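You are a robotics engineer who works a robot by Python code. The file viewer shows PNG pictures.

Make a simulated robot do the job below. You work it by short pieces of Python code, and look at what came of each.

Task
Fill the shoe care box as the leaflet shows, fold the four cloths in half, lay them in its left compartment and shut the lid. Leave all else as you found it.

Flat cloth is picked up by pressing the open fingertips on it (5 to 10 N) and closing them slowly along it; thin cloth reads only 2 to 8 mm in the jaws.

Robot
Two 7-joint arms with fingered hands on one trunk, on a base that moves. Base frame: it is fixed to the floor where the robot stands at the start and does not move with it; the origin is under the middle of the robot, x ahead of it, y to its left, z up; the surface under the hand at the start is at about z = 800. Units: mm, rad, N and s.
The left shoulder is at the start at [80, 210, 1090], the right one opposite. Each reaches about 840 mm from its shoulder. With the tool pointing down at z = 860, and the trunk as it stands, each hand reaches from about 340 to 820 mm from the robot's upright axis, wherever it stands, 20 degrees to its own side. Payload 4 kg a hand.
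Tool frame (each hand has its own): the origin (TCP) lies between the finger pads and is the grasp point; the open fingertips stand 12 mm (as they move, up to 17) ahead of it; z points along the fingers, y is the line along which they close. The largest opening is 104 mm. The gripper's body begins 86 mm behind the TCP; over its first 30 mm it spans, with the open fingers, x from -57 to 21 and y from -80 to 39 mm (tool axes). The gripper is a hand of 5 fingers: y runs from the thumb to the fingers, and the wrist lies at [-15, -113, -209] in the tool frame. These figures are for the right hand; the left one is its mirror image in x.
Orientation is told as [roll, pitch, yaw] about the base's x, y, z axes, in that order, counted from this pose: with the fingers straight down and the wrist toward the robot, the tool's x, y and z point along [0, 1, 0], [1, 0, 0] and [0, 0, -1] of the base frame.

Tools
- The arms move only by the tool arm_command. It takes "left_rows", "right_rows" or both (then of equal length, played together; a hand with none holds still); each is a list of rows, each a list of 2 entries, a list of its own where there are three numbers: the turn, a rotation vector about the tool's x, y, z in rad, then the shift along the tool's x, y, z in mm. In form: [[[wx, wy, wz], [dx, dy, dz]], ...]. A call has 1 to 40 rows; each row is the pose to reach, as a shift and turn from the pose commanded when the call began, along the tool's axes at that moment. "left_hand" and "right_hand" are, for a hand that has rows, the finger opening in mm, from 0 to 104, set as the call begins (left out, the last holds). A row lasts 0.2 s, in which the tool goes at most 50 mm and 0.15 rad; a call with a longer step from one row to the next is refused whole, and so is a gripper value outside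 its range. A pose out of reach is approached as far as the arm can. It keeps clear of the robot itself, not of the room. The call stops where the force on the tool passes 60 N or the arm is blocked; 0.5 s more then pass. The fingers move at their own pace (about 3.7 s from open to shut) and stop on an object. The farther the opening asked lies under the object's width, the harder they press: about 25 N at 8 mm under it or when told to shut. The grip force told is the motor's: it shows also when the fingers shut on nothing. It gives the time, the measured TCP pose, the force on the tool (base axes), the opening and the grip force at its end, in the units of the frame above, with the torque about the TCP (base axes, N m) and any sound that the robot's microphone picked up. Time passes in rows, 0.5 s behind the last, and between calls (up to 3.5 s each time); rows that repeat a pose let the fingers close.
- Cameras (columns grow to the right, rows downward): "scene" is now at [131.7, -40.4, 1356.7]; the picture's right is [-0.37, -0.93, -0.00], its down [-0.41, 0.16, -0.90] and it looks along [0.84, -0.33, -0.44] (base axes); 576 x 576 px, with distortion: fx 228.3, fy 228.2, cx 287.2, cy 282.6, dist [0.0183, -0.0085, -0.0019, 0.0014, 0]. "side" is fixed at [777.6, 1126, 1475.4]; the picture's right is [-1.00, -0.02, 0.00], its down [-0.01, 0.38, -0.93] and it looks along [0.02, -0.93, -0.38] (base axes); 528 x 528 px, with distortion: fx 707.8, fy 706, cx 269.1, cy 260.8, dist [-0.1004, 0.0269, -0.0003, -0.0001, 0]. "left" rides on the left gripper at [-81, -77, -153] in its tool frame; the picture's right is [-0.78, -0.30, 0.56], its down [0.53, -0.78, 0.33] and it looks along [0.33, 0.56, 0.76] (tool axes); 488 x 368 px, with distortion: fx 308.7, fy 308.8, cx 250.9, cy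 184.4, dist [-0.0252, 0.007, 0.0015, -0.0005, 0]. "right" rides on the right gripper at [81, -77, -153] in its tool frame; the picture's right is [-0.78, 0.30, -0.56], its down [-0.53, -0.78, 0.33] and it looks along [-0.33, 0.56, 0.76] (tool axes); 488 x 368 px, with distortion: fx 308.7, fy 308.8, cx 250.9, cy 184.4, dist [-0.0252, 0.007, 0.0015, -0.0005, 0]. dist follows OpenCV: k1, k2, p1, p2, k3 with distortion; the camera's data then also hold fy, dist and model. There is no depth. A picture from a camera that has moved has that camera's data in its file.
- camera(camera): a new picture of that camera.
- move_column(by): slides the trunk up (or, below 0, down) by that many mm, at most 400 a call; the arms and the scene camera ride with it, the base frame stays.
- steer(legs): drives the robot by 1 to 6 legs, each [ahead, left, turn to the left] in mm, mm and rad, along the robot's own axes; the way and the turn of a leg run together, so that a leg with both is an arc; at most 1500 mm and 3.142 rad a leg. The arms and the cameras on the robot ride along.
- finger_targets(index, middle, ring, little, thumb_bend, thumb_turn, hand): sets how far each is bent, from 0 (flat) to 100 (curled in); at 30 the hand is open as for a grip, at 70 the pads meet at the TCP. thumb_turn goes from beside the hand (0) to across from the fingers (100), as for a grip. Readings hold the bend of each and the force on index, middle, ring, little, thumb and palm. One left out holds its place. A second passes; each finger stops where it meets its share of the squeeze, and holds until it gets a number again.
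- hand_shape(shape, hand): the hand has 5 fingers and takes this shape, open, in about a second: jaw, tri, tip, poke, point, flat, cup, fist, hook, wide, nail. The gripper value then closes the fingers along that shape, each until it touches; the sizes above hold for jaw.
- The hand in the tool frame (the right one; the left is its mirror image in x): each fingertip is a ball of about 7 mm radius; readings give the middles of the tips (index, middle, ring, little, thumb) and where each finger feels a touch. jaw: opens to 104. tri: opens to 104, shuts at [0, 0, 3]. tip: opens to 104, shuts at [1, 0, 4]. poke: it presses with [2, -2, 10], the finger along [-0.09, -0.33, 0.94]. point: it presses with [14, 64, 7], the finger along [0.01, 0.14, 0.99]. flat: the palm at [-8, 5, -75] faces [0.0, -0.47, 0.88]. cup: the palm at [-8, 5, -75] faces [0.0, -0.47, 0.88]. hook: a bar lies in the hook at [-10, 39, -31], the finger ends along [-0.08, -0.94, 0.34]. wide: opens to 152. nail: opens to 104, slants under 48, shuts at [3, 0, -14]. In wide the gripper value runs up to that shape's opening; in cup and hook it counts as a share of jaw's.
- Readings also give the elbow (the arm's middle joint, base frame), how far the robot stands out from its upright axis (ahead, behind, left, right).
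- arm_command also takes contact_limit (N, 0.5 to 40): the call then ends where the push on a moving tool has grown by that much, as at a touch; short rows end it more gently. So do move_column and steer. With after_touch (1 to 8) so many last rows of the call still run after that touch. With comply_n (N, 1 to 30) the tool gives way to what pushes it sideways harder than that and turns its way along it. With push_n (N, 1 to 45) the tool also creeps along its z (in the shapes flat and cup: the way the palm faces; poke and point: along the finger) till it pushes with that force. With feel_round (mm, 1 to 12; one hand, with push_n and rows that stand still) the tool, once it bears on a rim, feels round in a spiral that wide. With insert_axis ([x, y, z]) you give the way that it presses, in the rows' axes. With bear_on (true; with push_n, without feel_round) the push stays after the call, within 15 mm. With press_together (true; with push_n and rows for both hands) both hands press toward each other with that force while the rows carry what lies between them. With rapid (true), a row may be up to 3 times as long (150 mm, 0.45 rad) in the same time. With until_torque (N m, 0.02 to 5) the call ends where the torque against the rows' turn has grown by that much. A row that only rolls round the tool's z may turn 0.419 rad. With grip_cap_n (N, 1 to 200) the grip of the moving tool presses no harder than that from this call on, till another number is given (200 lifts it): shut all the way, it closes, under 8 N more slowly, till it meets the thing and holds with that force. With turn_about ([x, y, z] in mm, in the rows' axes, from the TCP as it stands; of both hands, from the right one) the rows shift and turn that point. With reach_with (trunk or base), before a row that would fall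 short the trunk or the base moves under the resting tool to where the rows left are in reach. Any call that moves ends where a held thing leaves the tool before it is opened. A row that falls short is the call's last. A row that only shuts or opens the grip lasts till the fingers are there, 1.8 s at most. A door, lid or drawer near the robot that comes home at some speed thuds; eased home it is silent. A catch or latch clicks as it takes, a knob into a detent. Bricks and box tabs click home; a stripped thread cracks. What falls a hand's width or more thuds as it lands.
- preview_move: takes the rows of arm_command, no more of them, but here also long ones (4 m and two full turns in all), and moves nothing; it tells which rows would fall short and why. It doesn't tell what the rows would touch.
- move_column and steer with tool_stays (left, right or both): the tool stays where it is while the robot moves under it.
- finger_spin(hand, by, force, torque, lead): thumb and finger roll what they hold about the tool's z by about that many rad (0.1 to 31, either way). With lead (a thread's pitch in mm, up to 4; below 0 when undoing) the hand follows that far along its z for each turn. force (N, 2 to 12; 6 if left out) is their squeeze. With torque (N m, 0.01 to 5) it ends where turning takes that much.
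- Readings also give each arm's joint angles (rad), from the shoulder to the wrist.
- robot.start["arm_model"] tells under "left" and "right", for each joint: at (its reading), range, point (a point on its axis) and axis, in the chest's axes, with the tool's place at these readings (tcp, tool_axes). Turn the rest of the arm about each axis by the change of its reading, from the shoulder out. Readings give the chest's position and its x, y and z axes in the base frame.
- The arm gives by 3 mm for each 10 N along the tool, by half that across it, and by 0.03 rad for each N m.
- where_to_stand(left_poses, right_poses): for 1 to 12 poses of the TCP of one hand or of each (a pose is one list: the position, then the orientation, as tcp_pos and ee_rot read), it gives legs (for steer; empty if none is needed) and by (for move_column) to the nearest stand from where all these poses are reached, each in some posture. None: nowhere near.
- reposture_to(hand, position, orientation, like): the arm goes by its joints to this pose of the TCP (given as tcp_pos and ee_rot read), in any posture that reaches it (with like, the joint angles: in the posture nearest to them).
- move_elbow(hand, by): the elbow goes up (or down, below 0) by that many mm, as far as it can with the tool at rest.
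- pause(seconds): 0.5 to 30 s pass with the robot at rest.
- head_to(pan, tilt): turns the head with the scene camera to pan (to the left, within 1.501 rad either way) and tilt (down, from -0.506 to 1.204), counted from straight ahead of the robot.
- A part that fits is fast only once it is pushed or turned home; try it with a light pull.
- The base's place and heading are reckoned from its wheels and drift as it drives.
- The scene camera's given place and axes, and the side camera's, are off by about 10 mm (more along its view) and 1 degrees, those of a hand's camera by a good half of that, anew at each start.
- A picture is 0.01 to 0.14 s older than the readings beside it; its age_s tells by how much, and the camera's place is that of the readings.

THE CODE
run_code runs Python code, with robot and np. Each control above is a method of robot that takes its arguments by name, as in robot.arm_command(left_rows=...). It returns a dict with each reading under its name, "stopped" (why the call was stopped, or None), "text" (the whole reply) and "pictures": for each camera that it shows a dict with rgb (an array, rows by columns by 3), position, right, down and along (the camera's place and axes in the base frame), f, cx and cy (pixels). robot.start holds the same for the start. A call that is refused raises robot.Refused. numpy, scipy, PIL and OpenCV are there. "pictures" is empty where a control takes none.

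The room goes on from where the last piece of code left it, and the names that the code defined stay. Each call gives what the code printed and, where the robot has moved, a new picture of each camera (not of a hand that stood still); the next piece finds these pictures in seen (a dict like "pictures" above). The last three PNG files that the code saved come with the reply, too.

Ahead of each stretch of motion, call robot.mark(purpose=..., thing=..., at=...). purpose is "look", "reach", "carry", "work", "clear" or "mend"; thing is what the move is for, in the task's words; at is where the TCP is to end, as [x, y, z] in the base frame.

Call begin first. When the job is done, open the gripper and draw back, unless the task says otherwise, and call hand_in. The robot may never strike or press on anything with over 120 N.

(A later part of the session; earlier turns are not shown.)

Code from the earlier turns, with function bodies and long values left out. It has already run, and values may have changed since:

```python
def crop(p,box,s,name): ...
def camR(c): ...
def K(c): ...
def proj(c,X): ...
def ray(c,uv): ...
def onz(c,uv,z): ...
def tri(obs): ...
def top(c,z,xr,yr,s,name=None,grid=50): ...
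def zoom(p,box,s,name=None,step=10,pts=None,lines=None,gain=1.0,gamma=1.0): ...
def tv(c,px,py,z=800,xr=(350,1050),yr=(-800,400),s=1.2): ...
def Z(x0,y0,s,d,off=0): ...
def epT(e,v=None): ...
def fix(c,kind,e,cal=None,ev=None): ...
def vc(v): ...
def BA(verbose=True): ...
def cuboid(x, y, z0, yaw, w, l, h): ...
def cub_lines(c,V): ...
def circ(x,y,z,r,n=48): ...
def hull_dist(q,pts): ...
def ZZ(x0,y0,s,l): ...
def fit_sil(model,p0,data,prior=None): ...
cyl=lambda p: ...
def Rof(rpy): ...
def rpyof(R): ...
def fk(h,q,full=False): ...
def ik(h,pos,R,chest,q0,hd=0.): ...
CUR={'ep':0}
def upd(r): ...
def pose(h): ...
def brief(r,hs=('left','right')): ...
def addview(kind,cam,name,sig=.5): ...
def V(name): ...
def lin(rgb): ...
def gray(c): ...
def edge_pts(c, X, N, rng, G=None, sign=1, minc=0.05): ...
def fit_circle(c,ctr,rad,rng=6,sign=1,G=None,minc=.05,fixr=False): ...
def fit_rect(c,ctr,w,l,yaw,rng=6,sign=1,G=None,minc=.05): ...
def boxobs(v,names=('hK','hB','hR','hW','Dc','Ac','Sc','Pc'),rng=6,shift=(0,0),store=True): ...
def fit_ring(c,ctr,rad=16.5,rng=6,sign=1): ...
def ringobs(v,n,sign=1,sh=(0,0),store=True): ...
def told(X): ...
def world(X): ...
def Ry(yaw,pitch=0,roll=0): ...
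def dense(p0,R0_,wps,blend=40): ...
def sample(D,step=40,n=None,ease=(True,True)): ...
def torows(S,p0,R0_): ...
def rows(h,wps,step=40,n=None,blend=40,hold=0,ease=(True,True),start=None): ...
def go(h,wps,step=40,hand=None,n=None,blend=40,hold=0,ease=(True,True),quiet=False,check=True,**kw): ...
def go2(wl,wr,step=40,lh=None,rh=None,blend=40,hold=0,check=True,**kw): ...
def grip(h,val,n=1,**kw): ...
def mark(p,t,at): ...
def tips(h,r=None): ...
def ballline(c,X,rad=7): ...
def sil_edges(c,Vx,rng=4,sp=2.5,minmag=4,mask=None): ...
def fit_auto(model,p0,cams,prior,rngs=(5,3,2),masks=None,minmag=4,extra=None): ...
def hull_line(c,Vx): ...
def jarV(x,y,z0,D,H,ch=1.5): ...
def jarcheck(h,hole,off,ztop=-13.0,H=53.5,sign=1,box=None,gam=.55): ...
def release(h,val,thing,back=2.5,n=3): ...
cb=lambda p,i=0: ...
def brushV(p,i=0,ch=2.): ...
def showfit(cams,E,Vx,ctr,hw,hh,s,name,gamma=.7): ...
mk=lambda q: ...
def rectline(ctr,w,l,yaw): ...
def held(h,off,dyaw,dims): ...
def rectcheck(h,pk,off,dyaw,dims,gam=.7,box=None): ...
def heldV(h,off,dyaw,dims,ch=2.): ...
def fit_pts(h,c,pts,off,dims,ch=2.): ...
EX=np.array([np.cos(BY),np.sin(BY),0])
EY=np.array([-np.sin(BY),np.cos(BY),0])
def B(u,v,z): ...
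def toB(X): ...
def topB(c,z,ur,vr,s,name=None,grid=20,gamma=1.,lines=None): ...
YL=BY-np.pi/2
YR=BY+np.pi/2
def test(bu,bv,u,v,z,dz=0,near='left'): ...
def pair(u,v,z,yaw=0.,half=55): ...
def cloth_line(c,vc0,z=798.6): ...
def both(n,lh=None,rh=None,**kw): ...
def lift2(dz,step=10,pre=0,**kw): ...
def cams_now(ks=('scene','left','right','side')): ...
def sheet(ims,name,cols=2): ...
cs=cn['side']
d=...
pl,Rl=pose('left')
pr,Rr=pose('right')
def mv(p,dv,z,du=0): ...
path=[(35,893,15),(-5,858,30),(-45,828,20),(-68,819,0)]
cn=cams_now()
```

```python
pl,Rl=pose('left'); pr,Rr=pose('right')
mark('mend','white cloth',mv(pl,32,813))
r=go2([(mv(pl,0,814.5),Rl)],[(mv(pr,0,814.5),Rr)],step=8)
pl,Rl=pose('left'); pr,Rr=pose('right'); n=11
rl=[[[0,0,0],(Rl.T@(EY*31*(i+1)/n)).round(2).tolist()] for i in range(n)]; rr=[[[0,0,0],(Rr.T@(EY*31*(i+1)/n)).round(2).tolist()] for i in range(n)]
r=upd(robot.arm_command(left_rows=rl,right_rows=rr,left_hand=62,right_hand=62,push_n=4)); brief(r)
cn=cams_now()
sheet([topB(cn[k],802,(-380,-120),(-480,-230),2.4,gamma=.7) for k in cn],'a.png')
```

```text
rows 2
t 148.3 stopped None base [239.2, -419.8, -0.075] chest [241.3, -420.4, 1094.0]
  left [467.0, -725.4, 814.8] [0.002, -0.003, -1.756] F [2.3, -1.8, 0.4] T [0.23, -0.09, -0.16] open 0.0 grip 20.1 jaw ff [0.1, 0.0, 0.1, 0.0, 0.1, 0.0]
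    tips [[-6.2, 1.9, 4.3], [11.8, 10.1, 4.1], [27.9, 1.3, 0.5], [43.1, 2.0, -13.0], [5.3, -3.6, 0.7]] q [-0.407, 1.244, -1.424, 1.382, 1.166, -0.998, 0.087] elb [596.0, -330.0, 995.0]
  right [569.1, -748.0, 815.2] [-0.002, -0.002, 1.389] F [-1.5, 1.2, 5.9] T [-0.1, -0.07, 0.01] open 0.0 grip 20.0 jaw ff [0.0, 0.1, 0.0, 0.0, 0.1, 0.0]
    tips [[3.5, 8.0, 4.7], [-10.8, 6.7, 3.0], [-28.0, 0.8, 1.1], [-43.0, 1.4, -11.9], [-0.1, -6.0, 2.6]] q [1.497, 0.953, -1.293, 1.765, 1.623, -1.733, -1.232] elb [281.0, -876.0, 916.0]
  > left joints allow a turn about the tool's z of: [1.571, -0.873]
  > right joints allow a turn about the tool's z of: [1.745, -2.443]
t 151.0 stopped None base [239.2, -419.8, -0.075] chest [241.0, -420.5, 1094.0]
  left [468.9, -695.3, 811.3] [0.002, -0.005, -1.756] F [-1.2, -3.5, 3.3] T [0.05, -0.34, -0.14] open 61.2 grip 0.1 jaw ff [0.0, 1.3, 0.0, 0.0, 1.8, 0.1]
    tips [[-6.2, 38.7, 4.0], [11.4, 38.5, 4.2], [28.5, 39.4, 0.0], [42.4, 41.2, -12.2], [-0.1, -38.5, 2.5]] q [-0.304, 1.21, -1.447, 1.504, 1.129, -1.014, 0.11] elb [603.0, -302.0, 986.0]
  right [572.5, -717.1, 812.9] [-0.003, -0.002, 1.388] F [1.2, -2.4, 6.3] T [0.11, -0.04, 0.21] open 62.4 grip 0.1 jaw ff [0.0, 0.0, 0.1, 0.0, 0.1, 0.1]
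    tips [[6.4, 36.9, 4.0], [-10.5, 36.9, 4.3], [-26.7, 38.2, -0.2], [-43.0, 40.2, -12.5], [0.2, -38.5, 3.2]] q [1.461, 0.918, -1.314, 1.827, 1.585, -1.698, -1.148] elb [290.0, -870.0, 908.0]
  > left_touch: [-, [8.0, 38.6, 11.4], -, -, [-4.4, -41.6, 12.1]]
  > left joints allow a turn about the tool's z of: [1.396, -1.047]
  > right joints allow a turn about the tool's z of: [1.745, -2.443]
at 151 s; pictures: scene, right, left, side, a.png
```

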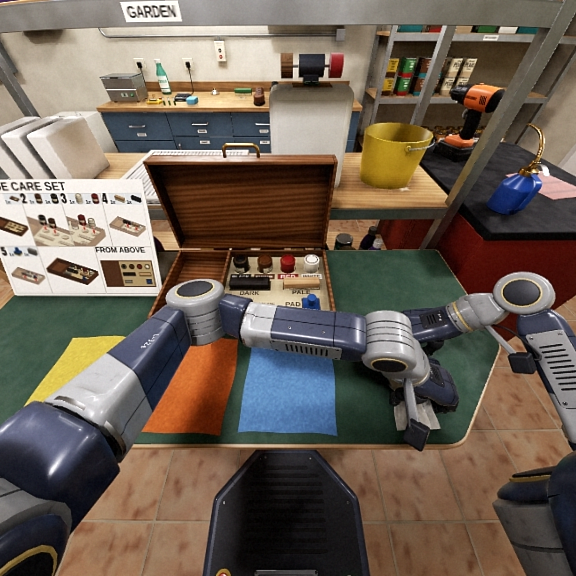

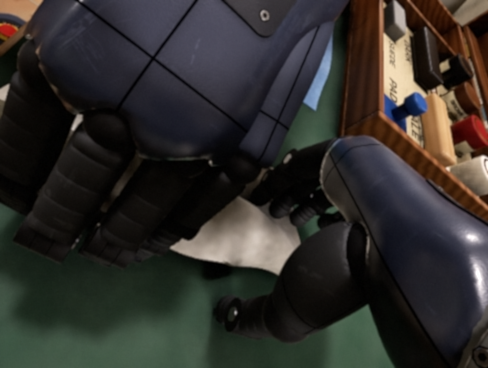

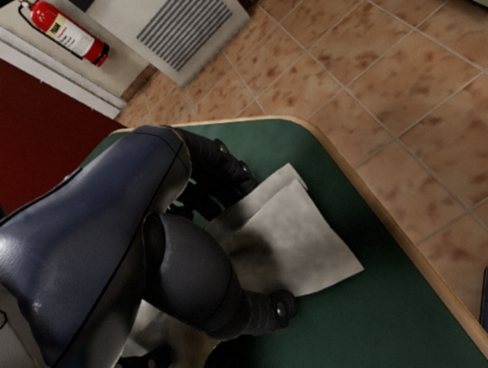

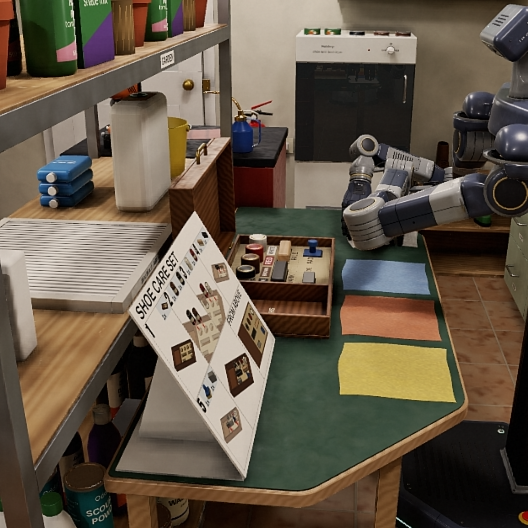

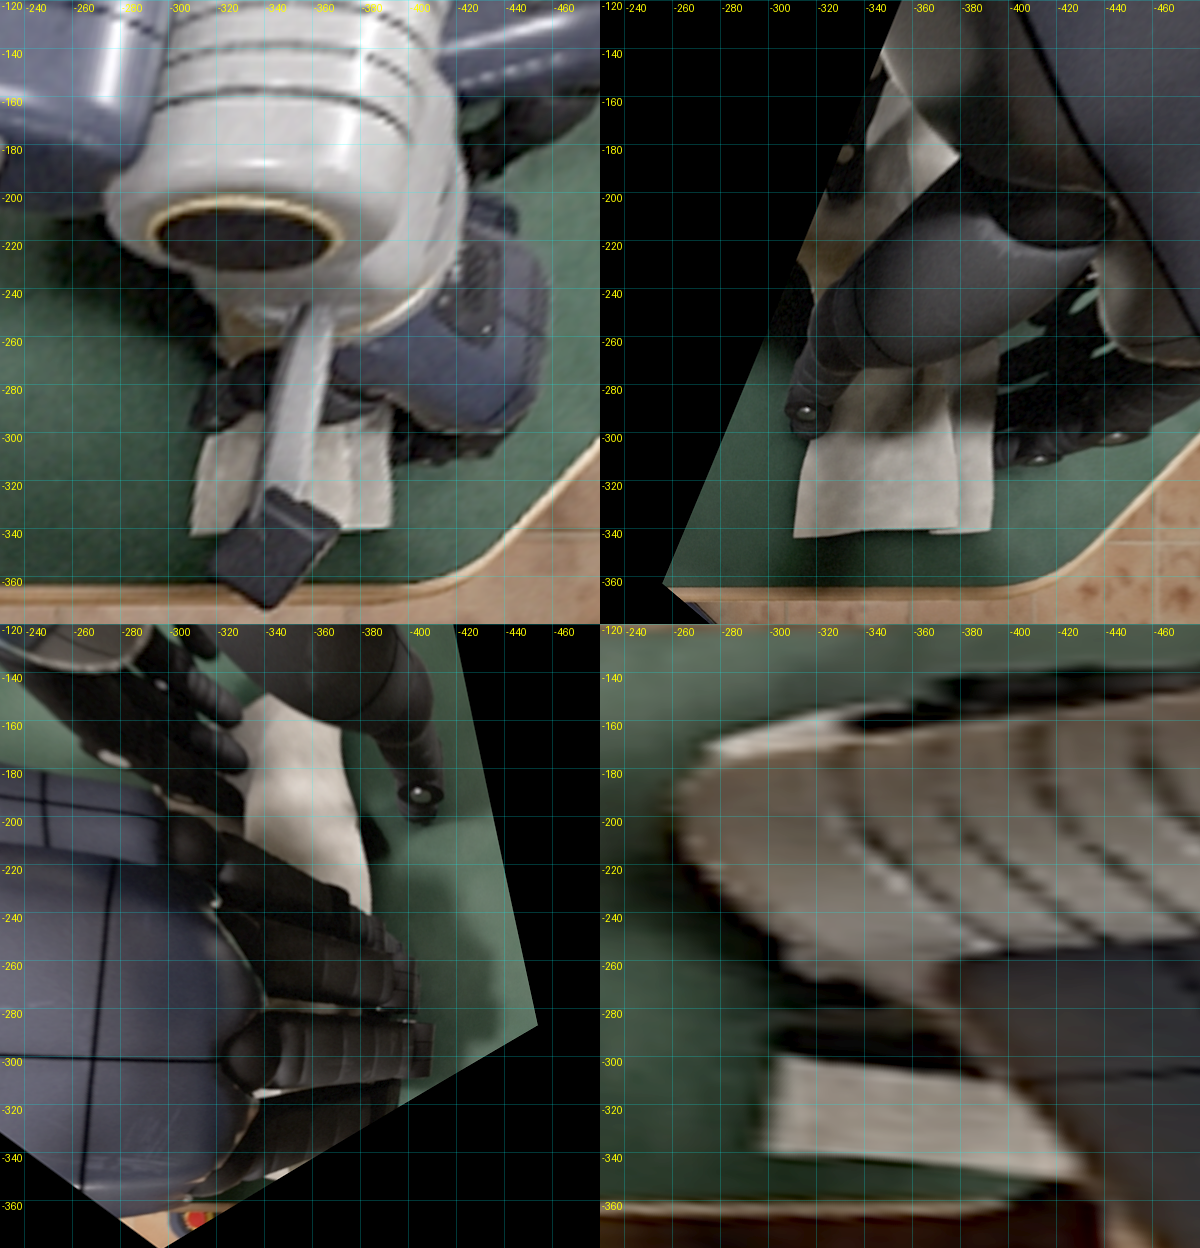

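```python
pl,Rl=pose('left'); pr,Rr=pose('right')
mark('look','white cloth',mv(pl,40,900))
r=go2([(mv(pl,0,850),Rl,25),(mv(pl,75,905),Rl)],[(mv(pr,0,850),Rr,25),(mv(pr,-50,905),Rr)],step=30)
cn=cams_now()
sheet([topB(cn[k],804,(-380,-120),(-480,-230),2.6,gamma=.7) for k in cn],'a.png')
```

```text
rows 7
t 152.9 stopped None base [239.2, -419.8, -0.075] chest [241.5, -420.4, 1093.0]
  left [475.6, -619.7, 903.5] [0.002, -0.004, -1.756] F [-0.5, -0.8, -0.1] T [0.03, -0.35, -0.2] open 62.2 grip 0.0 jaw ff [0.1, 0.1, 0.0, 0.0, 0.1, 0.0]
    tips [[-6.2, 38.7, 4.0], [11.4, 37.3, 4.7], [28.5, 39.4, 0.0], [42.4, 41.2, -12.2], [-0.1, -39.7, 3.5]] q [-0.094, 1.351, -1.314, 1.805, 1.297, -1.225, 0.173] elb [626.0, -247.0, 1023.0]
  right [568.3, -767.3, 904.1] [-0.002, 0.0, 1.389] F [-1.5, 1.4, 1.9] T [-0.26, -0.16, -0.05] open 62.0 grip 0.1 jaw ff [0.0, 0.0, 0.1, 0.0, 0.0, 0.1]
    tips [[5.7, 38.6, 3.8], [-11.4, 38.2, 3.7], [-26.7, 38.2, -0.2], [-43.0, 40.2, -12.5], [0.2, -38.5, 3.2]] q [1.471, 1.241, -1.187, 1.74, 1.916, -1.758, -1.133] elb [289.0, -916.0, 989.0]
  > left joints allow a turn about the tool's z of: [2.443, -1.222]
  > right joints allow a turn about the tool's z of: [2.967, -1.571]
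at 153 s; pictures: scene, right, left, side, a.png
```

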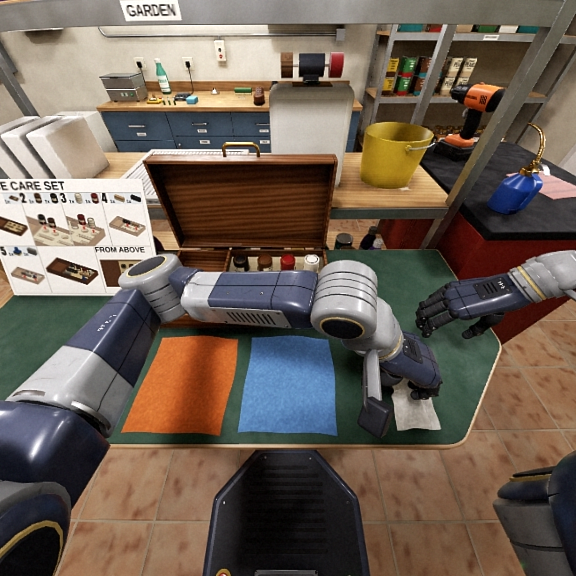

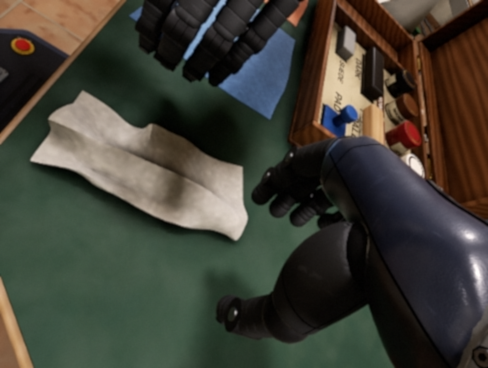

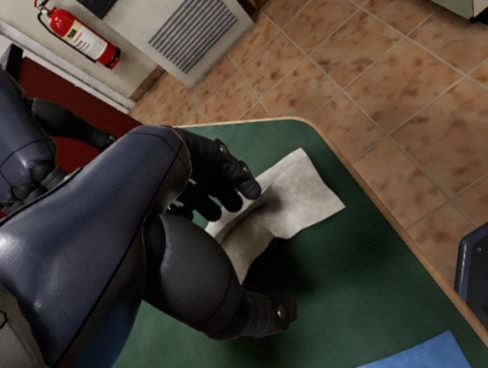

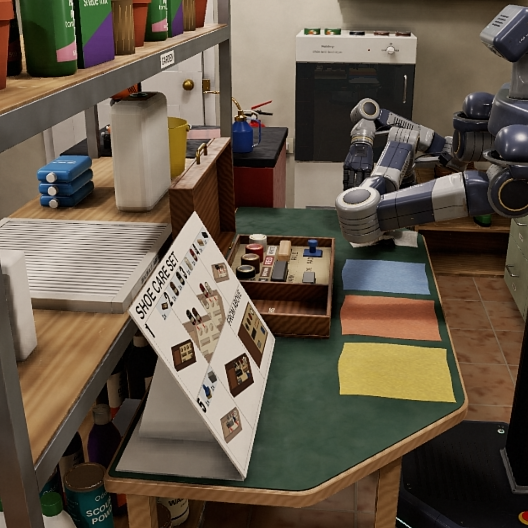

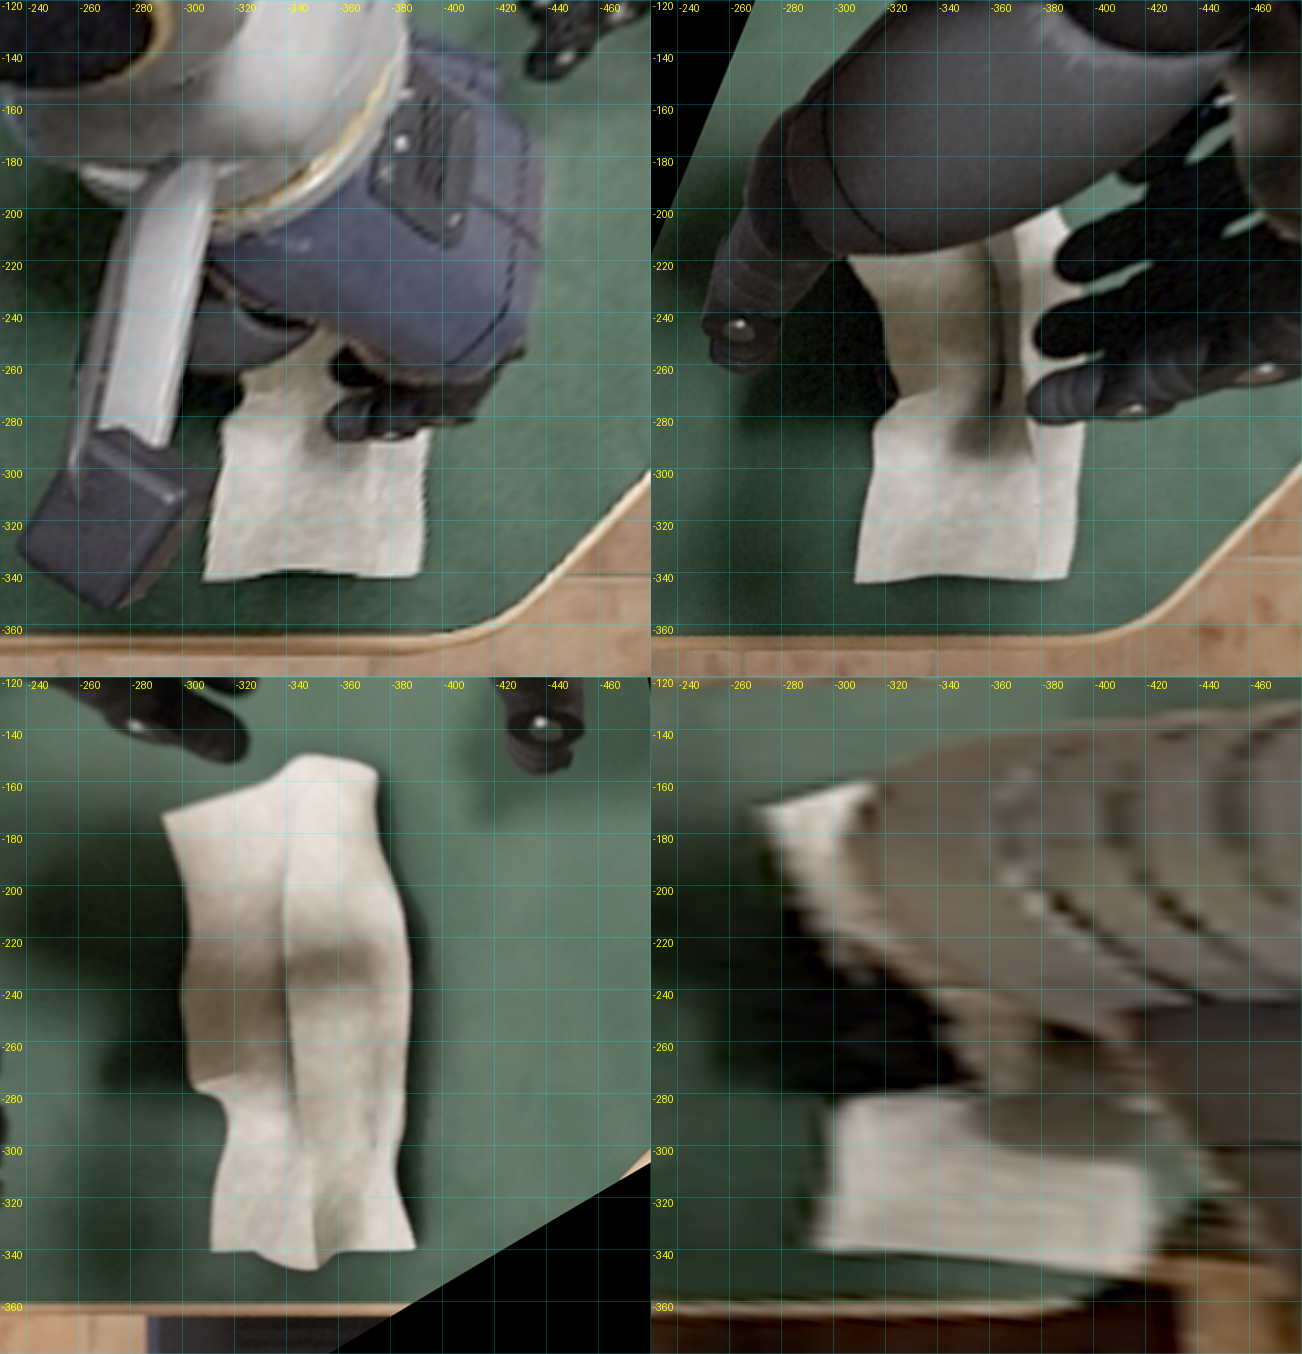

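```python
def avgcam(k,n=4):
    ps=[robot.camera(camera=k)['pictures'][k] for i in range(n)]
    d=dict(ps[0]); d['rgb']=np.mean([p['rgb'] for p in ps],0).round().astype(np.uint8); return fix(d,k,CUR['ep'])
cn={k:avgcam(k) for k in ('scene','left','right','side')}
zoom(cn['right'],(15,75,265,255),5.5,'a.png',step=0)
zoom(cn['left'],(190,135,365,300),6.5,'b.png',step=0,gamma=.8)
sheet([zoom(cn['scene'],(380,385,450,440),10,step=0),zoom(cn['side'],(360,212,430,267),10,step=0,gamma=.7)],'c.png')
```

```text
at 153 s; pictures: a.png, b.png, c.png
```

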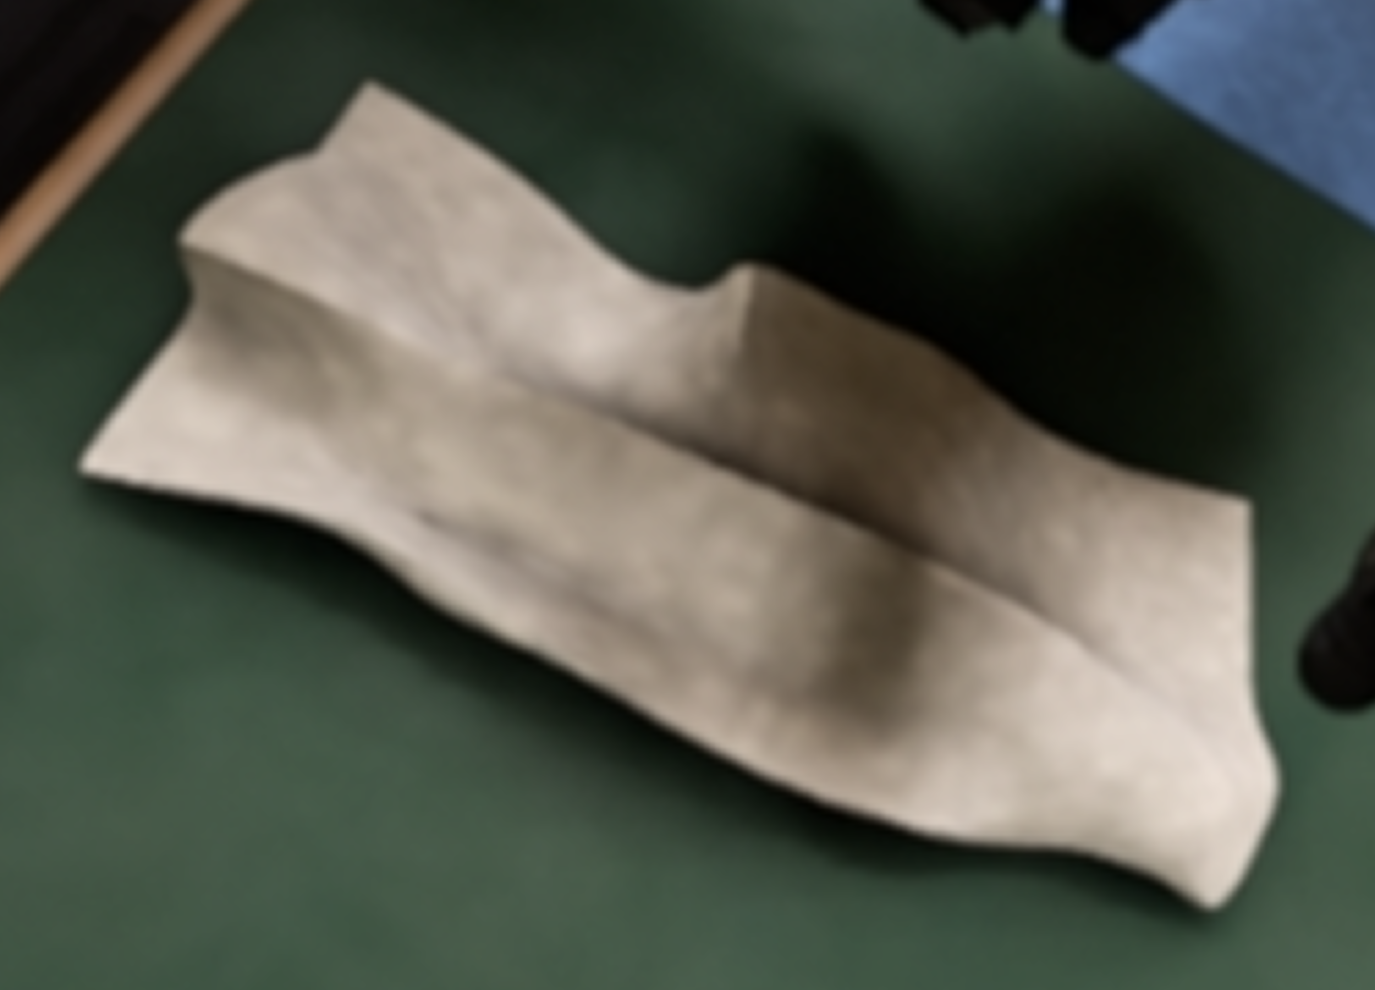

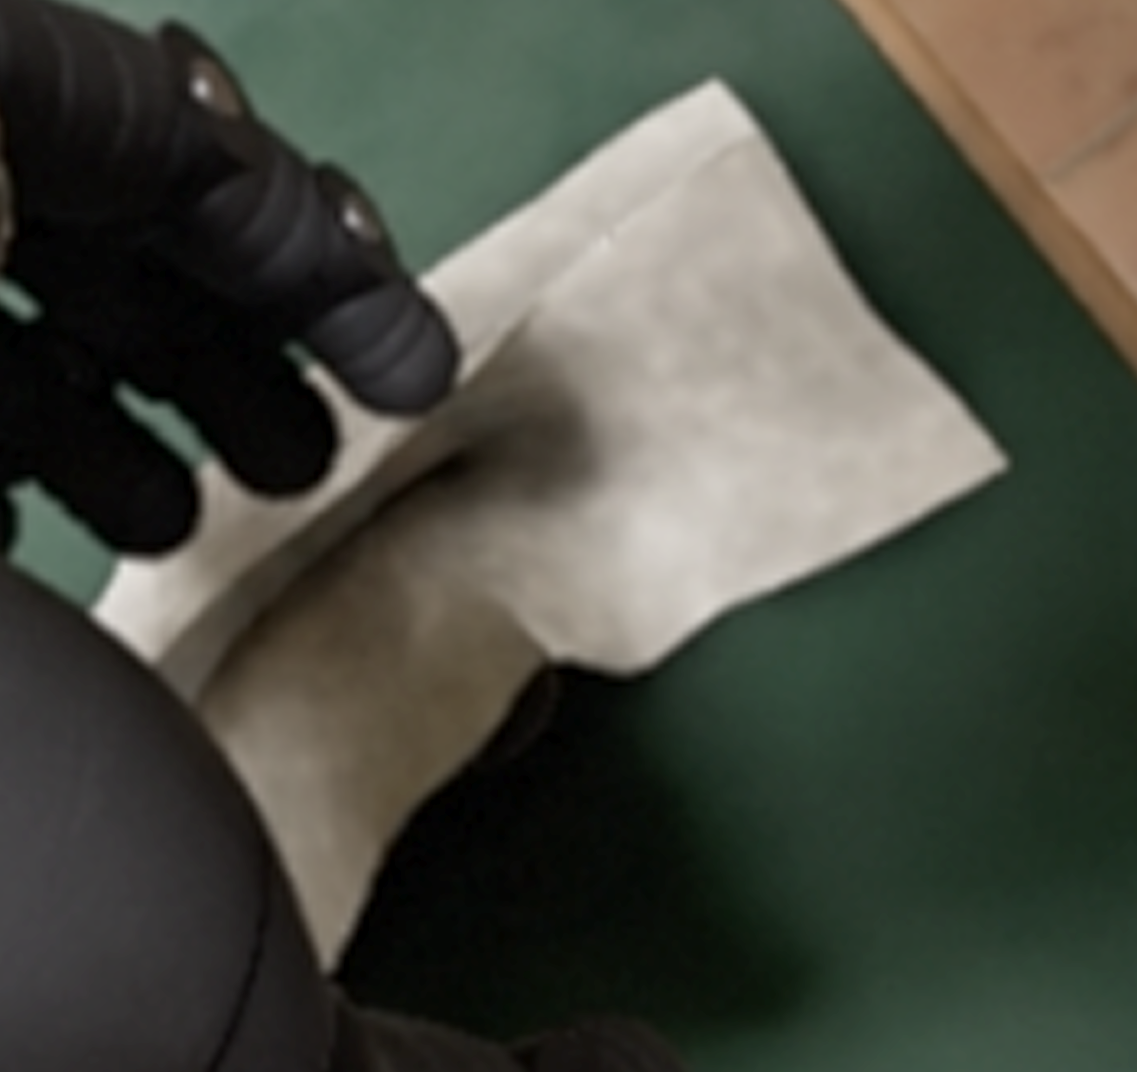

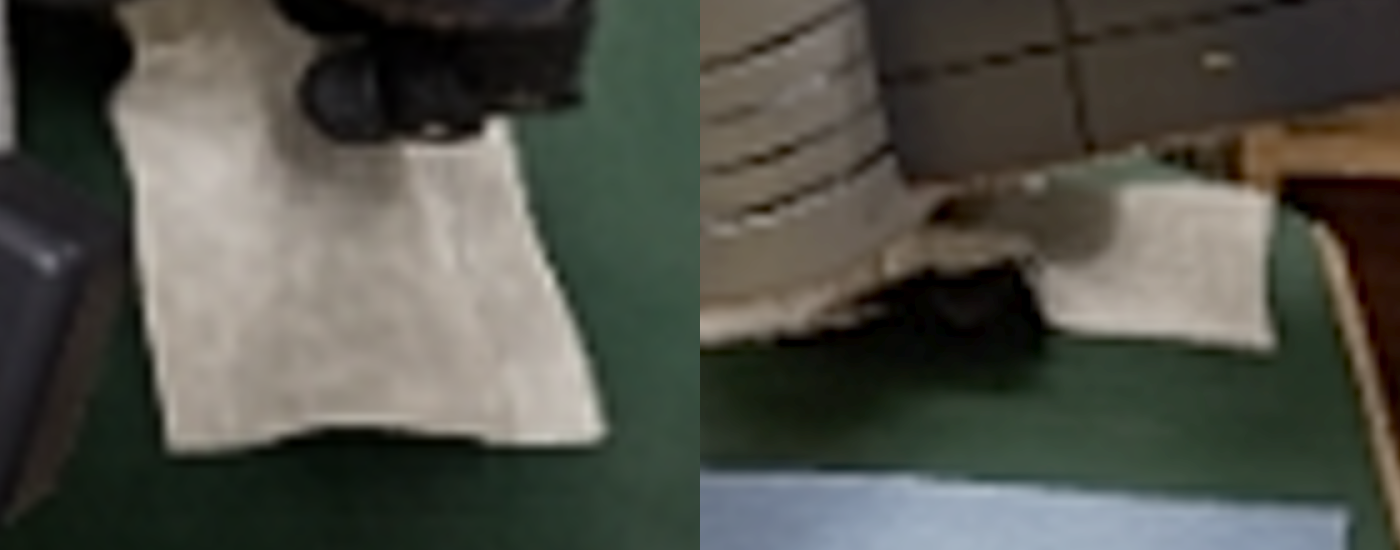

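```python
zr=lambda p:(cn['right'],ZZ(15,75,5.5,[p])[0]); zl=lambda p:(cn['left'],ZZ(190,135,6.5,[p])[0]); zs=lambda p:(cn['scene'],ZZ(380,385,10,[p])[0]); zd=lambda p:(cn['side'],ZZ(360,212,10,[(p[0]-700,p[1])])[0])
for nm,o in (('apex',[zr((180,240)),zl((755,135))]),('L corner',[zr((370,80)),zl((1010,463)),zs((168,453))]),('crease near',[zr((78,467)),zl((717,76)),zs((608,440))]),('pleat',[zr((752,262)),zl((552,657))]),('far L corner',[zr((1250,500)),zd((700,335))])):
    X,e=tri(o); print(nm,toB(X),e)
# ridge line: intersect right-camera rays with the left-camera's ridge plane
a=ray(*zl((755,135))); b=ray(*zl((160,660))); nrm=np.cross(a,b); o=cn['left']['position']
for p in ((330,300),(500,372),(700,455),(930,560),(1080,640),(1200,730)):
    d=ray(*zr(p)); t=((o-cn['right']['position'])@nrm)/(d@nrm); print(p,toB(cn['right']['position']+t*d))
```

```text
apex [-343.5 -362.   823.3] [array([-1. , -0.3]), array([-0.4,  0.6])]
L corner [-342.7 -309.3  801. ] [array([-1.7, -0.6]), array([-1. ,  1.1]), array([-0.1, -0.1])]
crease near [-341.1 -389.9  804.2] [array([-2.1, -0.4]), array([-1.1,  0.5]), array([-0.5,  0. ])]
pleat [-279.1 -316.4  821.2] [array([-1.3, -0.3]), array([-0.9,  0.9])]
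far L corner [-181.9 -293.   804.5] [array([-6.5, -3.4]), array([-2.8, -1.1])]
(330, 300) [-323.8 -360.1  824.8]
(500, 372) [-300.7 -358.1  825.8]
(700, 455) [-271.5 -355.4  827.2]
(930, 560) [-233.5 -352.8  827.9]
(1080, 640) [-205.1 -352.   826.9]
(1200, 730) [-177.4 -353.8  822.3]
at 153 s; pictures: none, as the robot has not moved
```

```python
TN=told(B(-321,-359,818.5)); TF=told(B(-194,-352,818.5)); ya=.05
mark('mend','white cloth',TN)
r=go2([(TN+[0,0,38],Ry(YL+ya),20),(TN,None)],[(TF+[0,0,38],Ry(YR+ya),20),(TF,None)],step=25,lh=38,rh=38)
r=both(1,lh=0,rh=0,grip_cap_n=12)
cn=cams_now()
sheet([zoom(cn['left'],(130,130,430,368),2.6,step=0,gamma=.6),zoom(cn['right'],(60,130,360,368),2.6,step=0,gamma=.6)],'a.png')
```

```text
rows 8
t 154.9 stopped None base [239.2, -419.8, -0.075] chest [241.4, -420.5, 1093.5]
  left [446.1, -699.3, 818.4] [0.0, 0.003, -1.6] F [-1.0, -0.1, 1.9] T [0.14, -0.31, 0.06] open 37.4 grip 0.1 jaw ff [0.1, 0.0, 0.0, 0.0, 0.1, 0.1]
    tips [[-6.2, 26.1, 4.0], [11.2, 26.5, 4.5], [27.7, 26.7, 0.6], [41.8, 29.7, -11.4], [-0.3, -26.3, 3.7]] q [-0.368, 1.229, -1.461, 1.569, 0.97, -1.08, 0.431] elb [599.0, -320.0, 991.0]
  right [573.3, -701.6, 819.0] [0.0, -0.002, 1.534] F [1.2, -0.6, 1.4] T [0.07, 0.15, 0.26] open 35.8 grip 0.1 jaw ff [0.0, 0.1, 0.1, 0.0, 0.0, 0.0]
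    tips [[6.4, 26.3, 4.4], [-11.1, 25.8, 4.5], [-27.2, 27.4, -0.1], [-43.0, 29.2, -11.3], [0.1, -26.3, 2.6]] q [1.401, 1.051, -1.398, 1.812, 1.71, -1.634, -1.211] elb [306.0, -893.0, 941.0]
  > left joints allow a turn about the tool's z of: [1.571, -0.524]
  > right joints allow a turn about the tool's z of: [1.745, -2.443]
t 157.6 stopped None base [239.2, -419.8, -0.075] chest [241.4, -420.5, 1093.5]
  left [446.1, -699.3, 818.8] [0.0, 0.003, -1.6] F [-0.9, -0.1, 2.0] T [0.13, -0.3, 0.06] open 0.0 grip 12.0 jaw ff [0.1, 0.0, 0.1, 0.1, 0.0, 0.0]
    tips [[-4.6, 3.1, 4.4], [11.5, 4.5, 4.7], [27.8, 0.1, 1.3], [42.8, -0.2, -11.5], [0.9, -10.2, 3.9]] q [-0.368, 1.229, -1.459, 1.571, 0.972, -1.08, 0.431] elb [599.0, -320.0, 991.0]
  right [573.3, -701.8, 819.2] [-0.002, 0.0, 1.534] F [1.0, -0.6, 1.2] T [0.09, 0.13, 0.23] open 0.0 grip 11.7 jaw ff [0.1, 0.0, 0.1, 0.0, 0.1, 0.1]
    tips [[7.5, 0.6, 4.7], [-11.3, 2.9, 6.0], [-26.9, -0.5, 0.2], [-43.0, 2.3, -13.4], [1.0, -11.9, 3.0]] q [1.401, 1.051, -1.396, 1.812, 1.71, -1.634, -1.211] elb [306.0, -893.0, 941.0]
  > left joints allow a turn about the tool's z of: [1.571, -0.524]
  > right joints allow a turn about the tool's z of: [1.745, -2.443]
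at 158 s; pictures: scene, right, left, side, a.png
```

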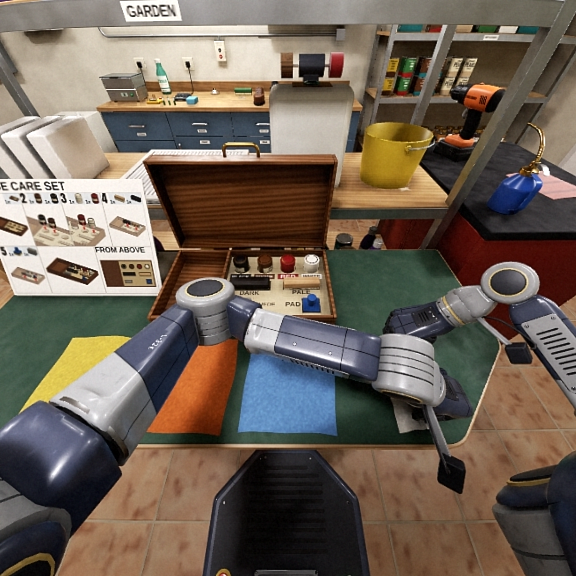

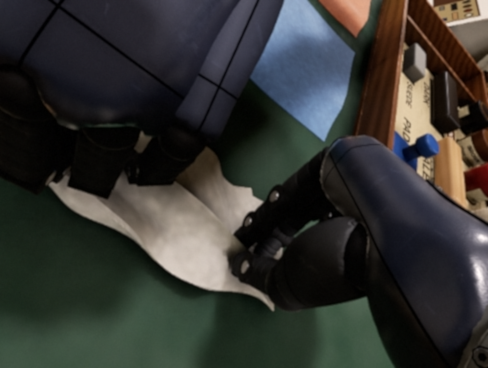

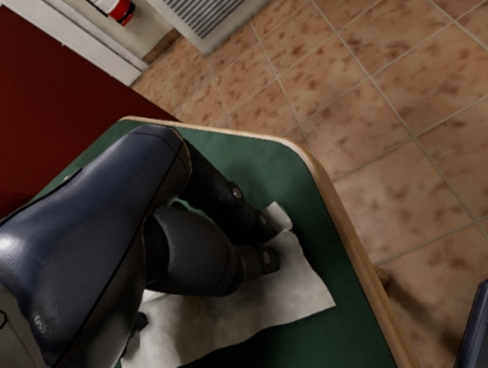

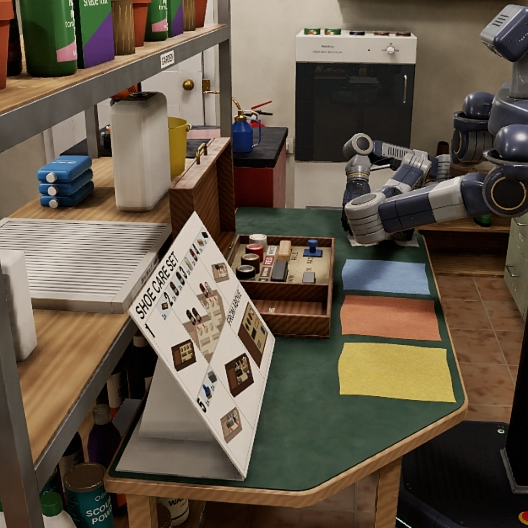

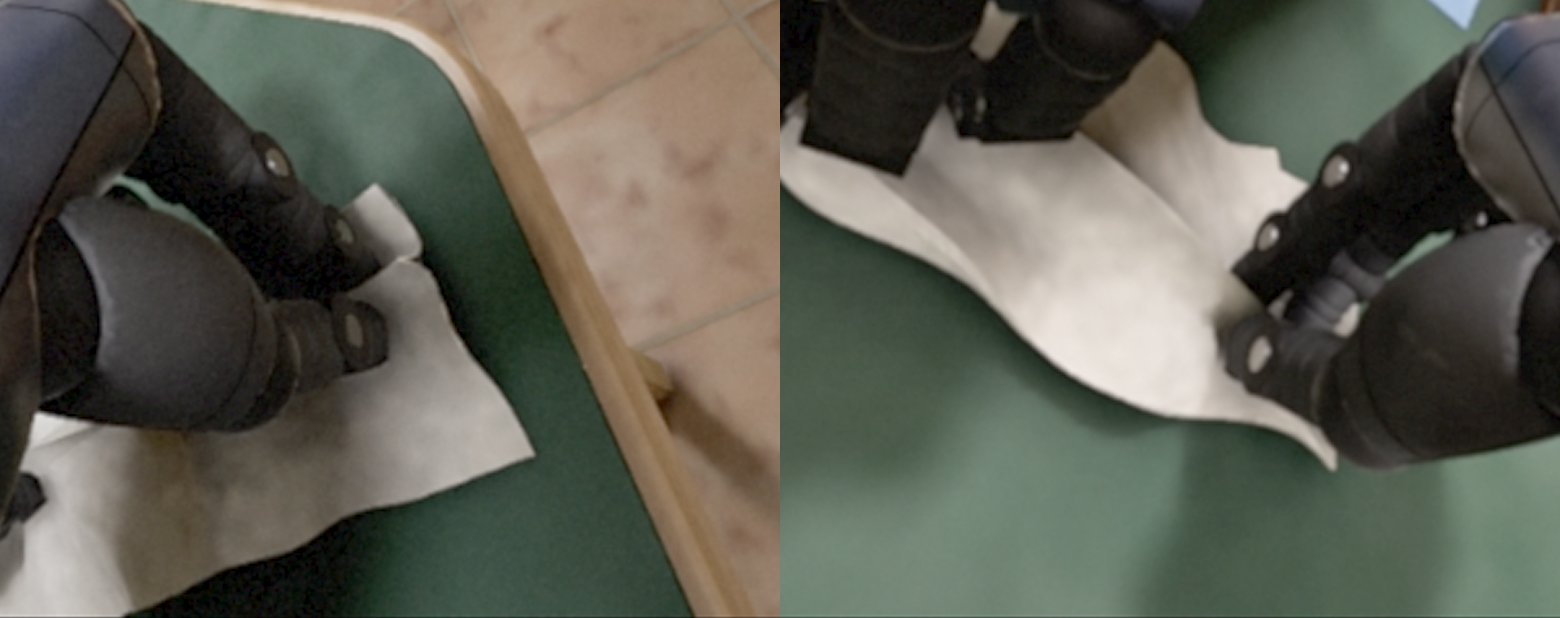

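```python
mark('mend','white cloth',TN+[0,0,30])
r=lift2(30,step=8)
cn=cams_now()
sheet([zoom(cn['left'],(130,130,430,368),2.6,step=0,gamma=.6),zoom(cn['right'],(30,130,330,368),2.6,step=0,gamma=.6)],'a.png')
sheet([topB(cn[k],804,(-380,-120),(-480,-230),2.2,gamma=.7) for k in cn],'b.png')
```

```text
t 159.0 stopped None base [239.2, -419.8, -0.075] chest [241.4, -420.5, 1093.1]
  left [445.5, -698.7, 848.1] [0.0, 0.003, -1.602] F [-0.7, -1.3, -1.1] T [0.13, -0.16, -0.14] open 0.0 grip 11.6 jaw ff [0.0, 0.1, 0.0, 0.0, 0.1, 0.0]
    tips [[-4.6, 3.1, 4.4], [10.6, 5.5, 5.2], [27.8, 0.1, 1.3], [42.8, -0.2, -11.5], [0.9, -10.2, 3.9]] q [-0.374, 1.293, -1.421, 1.59, 1.031, -1.129, 0.44] elb [603.0, -324.0, 1008.0]
  right [573.1, -701.8, 848.7] [-0.002, 0.0, 1.534] F [-2.6, -0.2, 1.9] T [-0.07, -0.34, -0.15] open 0.0 grip 11.8 jaw ff [0.1, 0.0, 0.0, 0.0, 0.0, 0.0]
    tips [[7.2, 2.0, 4.1], [-11.3, 2.9, 6.0], [-26.9, -0.5, 0.2], [-43.0, 2.3, -13.4], [1.0, -11.9, 3.0]] q [1.377, 1.115, -1.335, 1.831, 1.785, -1.66, -1.154] elb [313.0, -902.0, 957.0]
  > left joints allow a turn about the tool's z of: [1.571, -0.524]
  > right joints allow a turn about the tool's z of: [1.745, -2.443]
at 159 s; pictures: scene, right, left, side, a.png, b.png
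```

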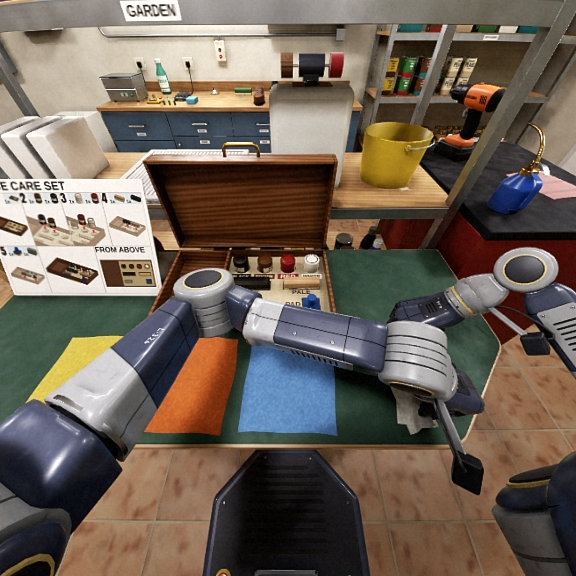

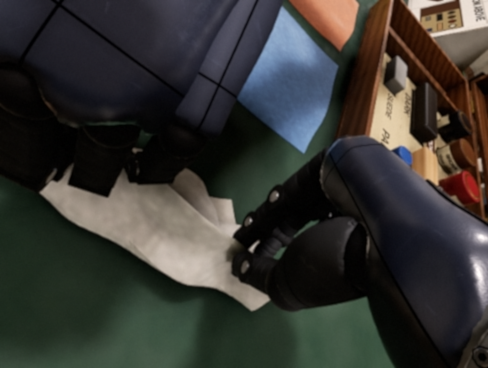

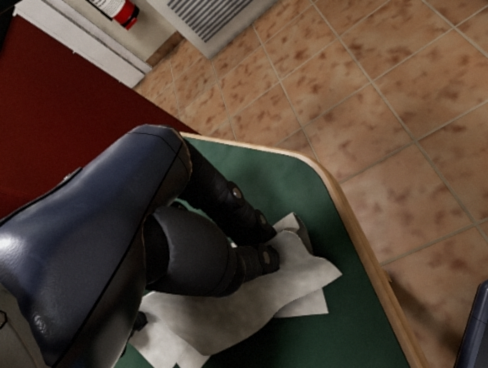

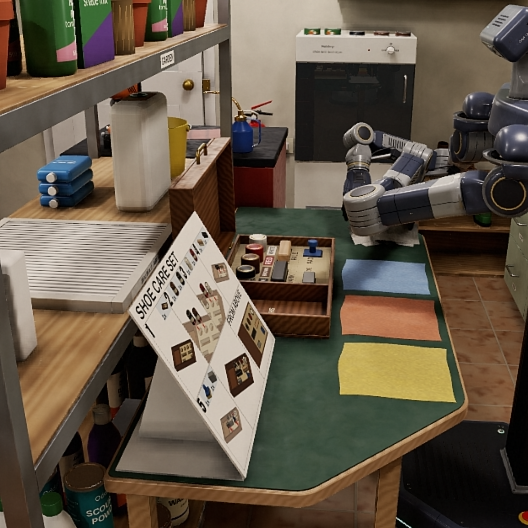

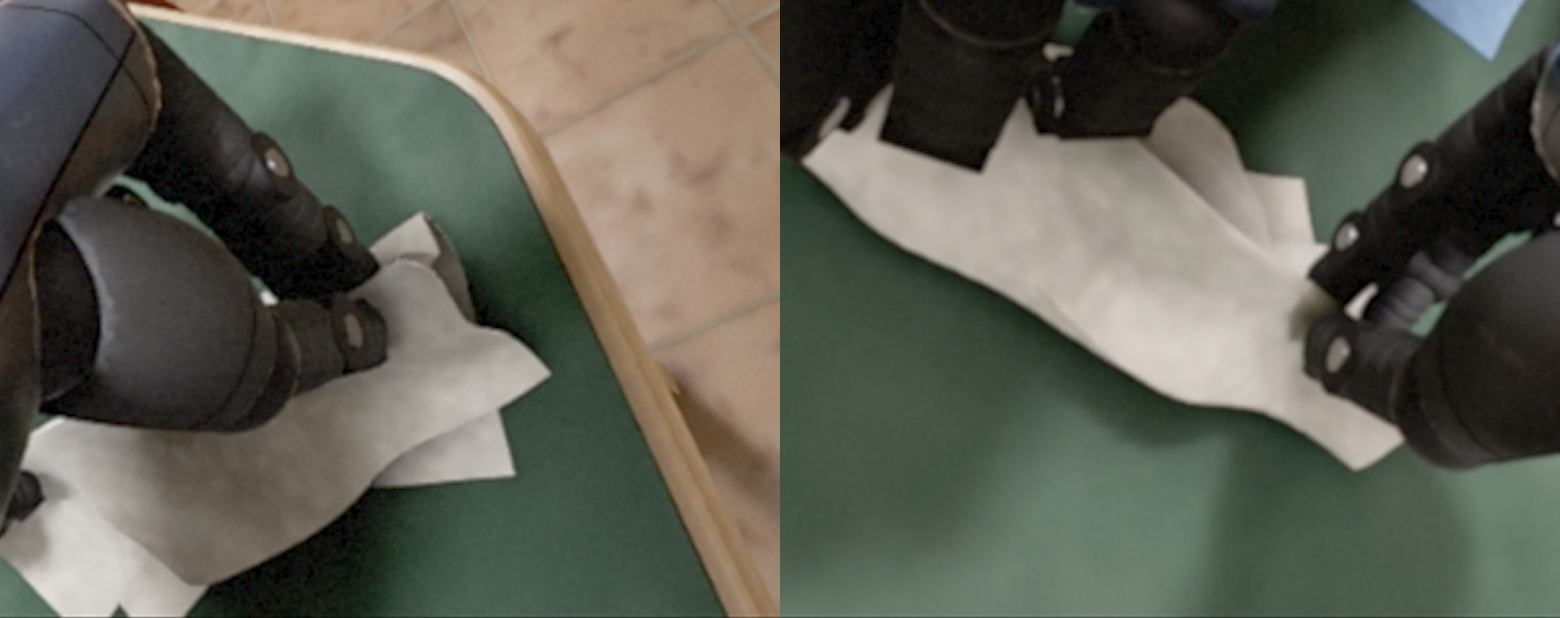

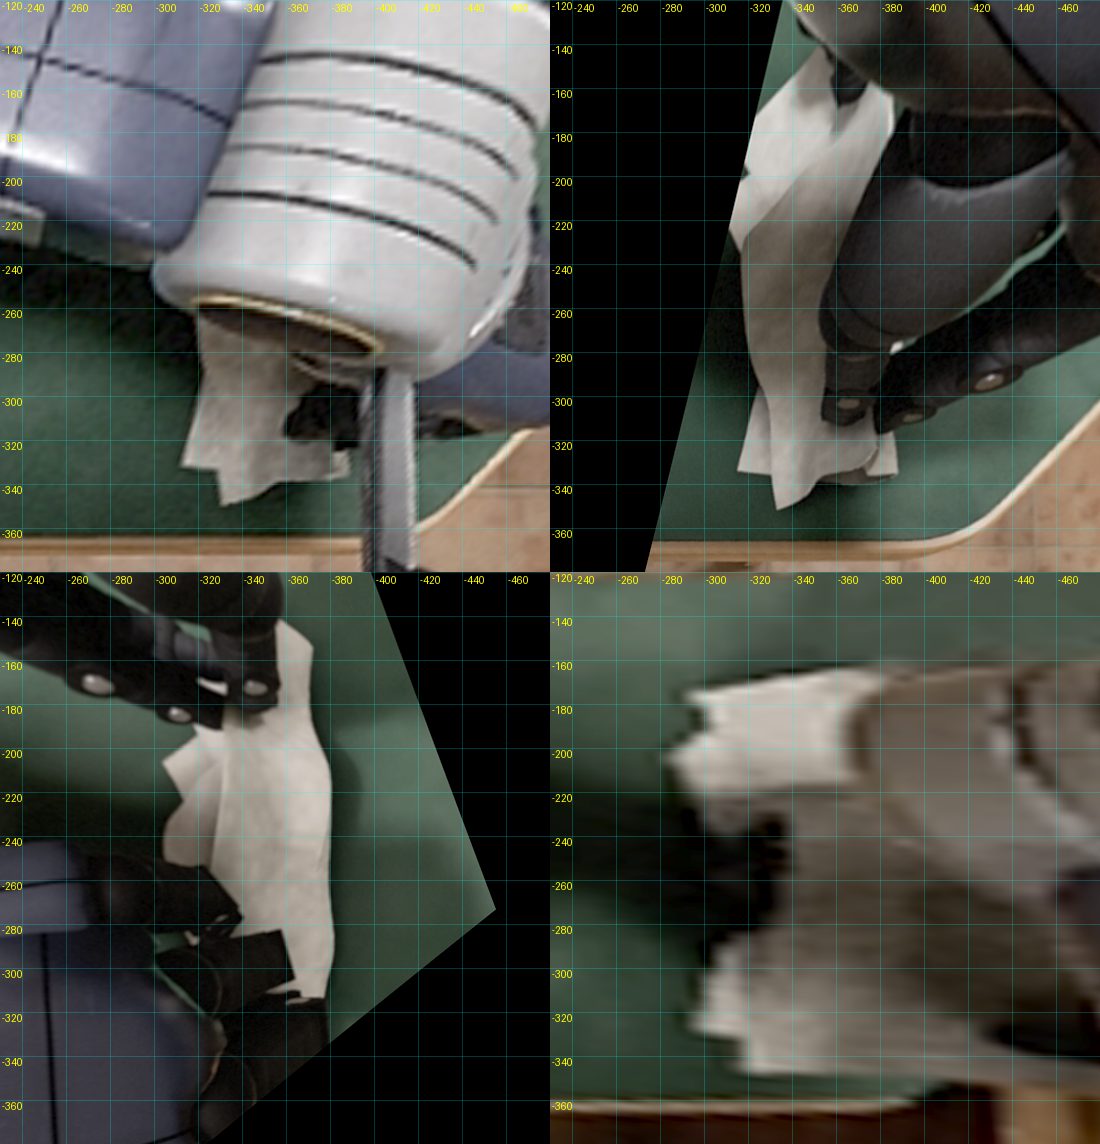

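```python
pl,Rl=pose('left'); pr,Rr=pose('right')
mark('carry','white cloth',mv(pl,25,985))
r=go2([(mv(pl,0,900),Rl,40),(mv(pl,25,985),Rl)],[(mv(pr,0,900),Rr,40),(mv(pr,25,985),Rr)],step=22)
cn=cams_now()
sheet([zoom(cn['left'],(130,130,430,368),2.6,step=0,gamma=.6),zoom(cn['right'],(30,130,330,368),2.6,step=0,gamma=.6)],'a.png')
sheet([zoom(cn['side'],(320,150,440,270),6,step=0,gamma=.7),zoom(cn['scene'],(350,330,470,450),6,step=0,gamma=.7)],'b.png')
```

```text
rows 9
t 161.2 stopped None base [239.2, -419.8, -0.075] chest [241.6, -420.4, 1094.2]
  left [448.4, -673.5, 985.3] [-0.002, 0.003, -1.6] F [-0.9, -0.9, -1.1] T [0.1, -0.12, -0.15] open 0.0 grip 11.4 jaw ff [0.0, 0.0, 0.1, 0.1, 0.0, 0.0]
    tips [[-4.6, 3.1, 4.4], [10.6, 5.5, 5.2], [27.8, 0.1, 1.3], [42.8, -0.2, -11.5], [0.9, -10.2, 3.9]] q [-0.358, 1.55, -1.176, 1.637, 1.295, -1.384, 0.44] elb [615.0, -326.0, 1081.0]
  right [575.9, -676.8, 985.0] [-0.002, 0.0, 1.534] F [-0.9, 1.1, 2.2] T [-0.3, -0.13, 0.01] open 0.0 grip 11.6 jaw ff [0.0, 0.0, 0.1, 0.0, 0.0, 0.0]
    tips [[7.2, 2.0, 4.1], [-11.3, 2.9, 6.0], [-26.9, -0.5, 0.2], [-43.0, 2.3, -13.4], [1.0, -11.9, 3.0]] q [1.215, 1.415, -1.038, 1.819, 2.098, -1.74, -0.857] elb [366.0, -923.0, 1038.0]
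  > left joints allow a turn about the tool's z of: [1.571, -0.698]
  > right joints allow a turn about the tool's z of: [1.571, -1.047]
at 163 s; pictures: scene, right, left, side, a.png, b.png
```

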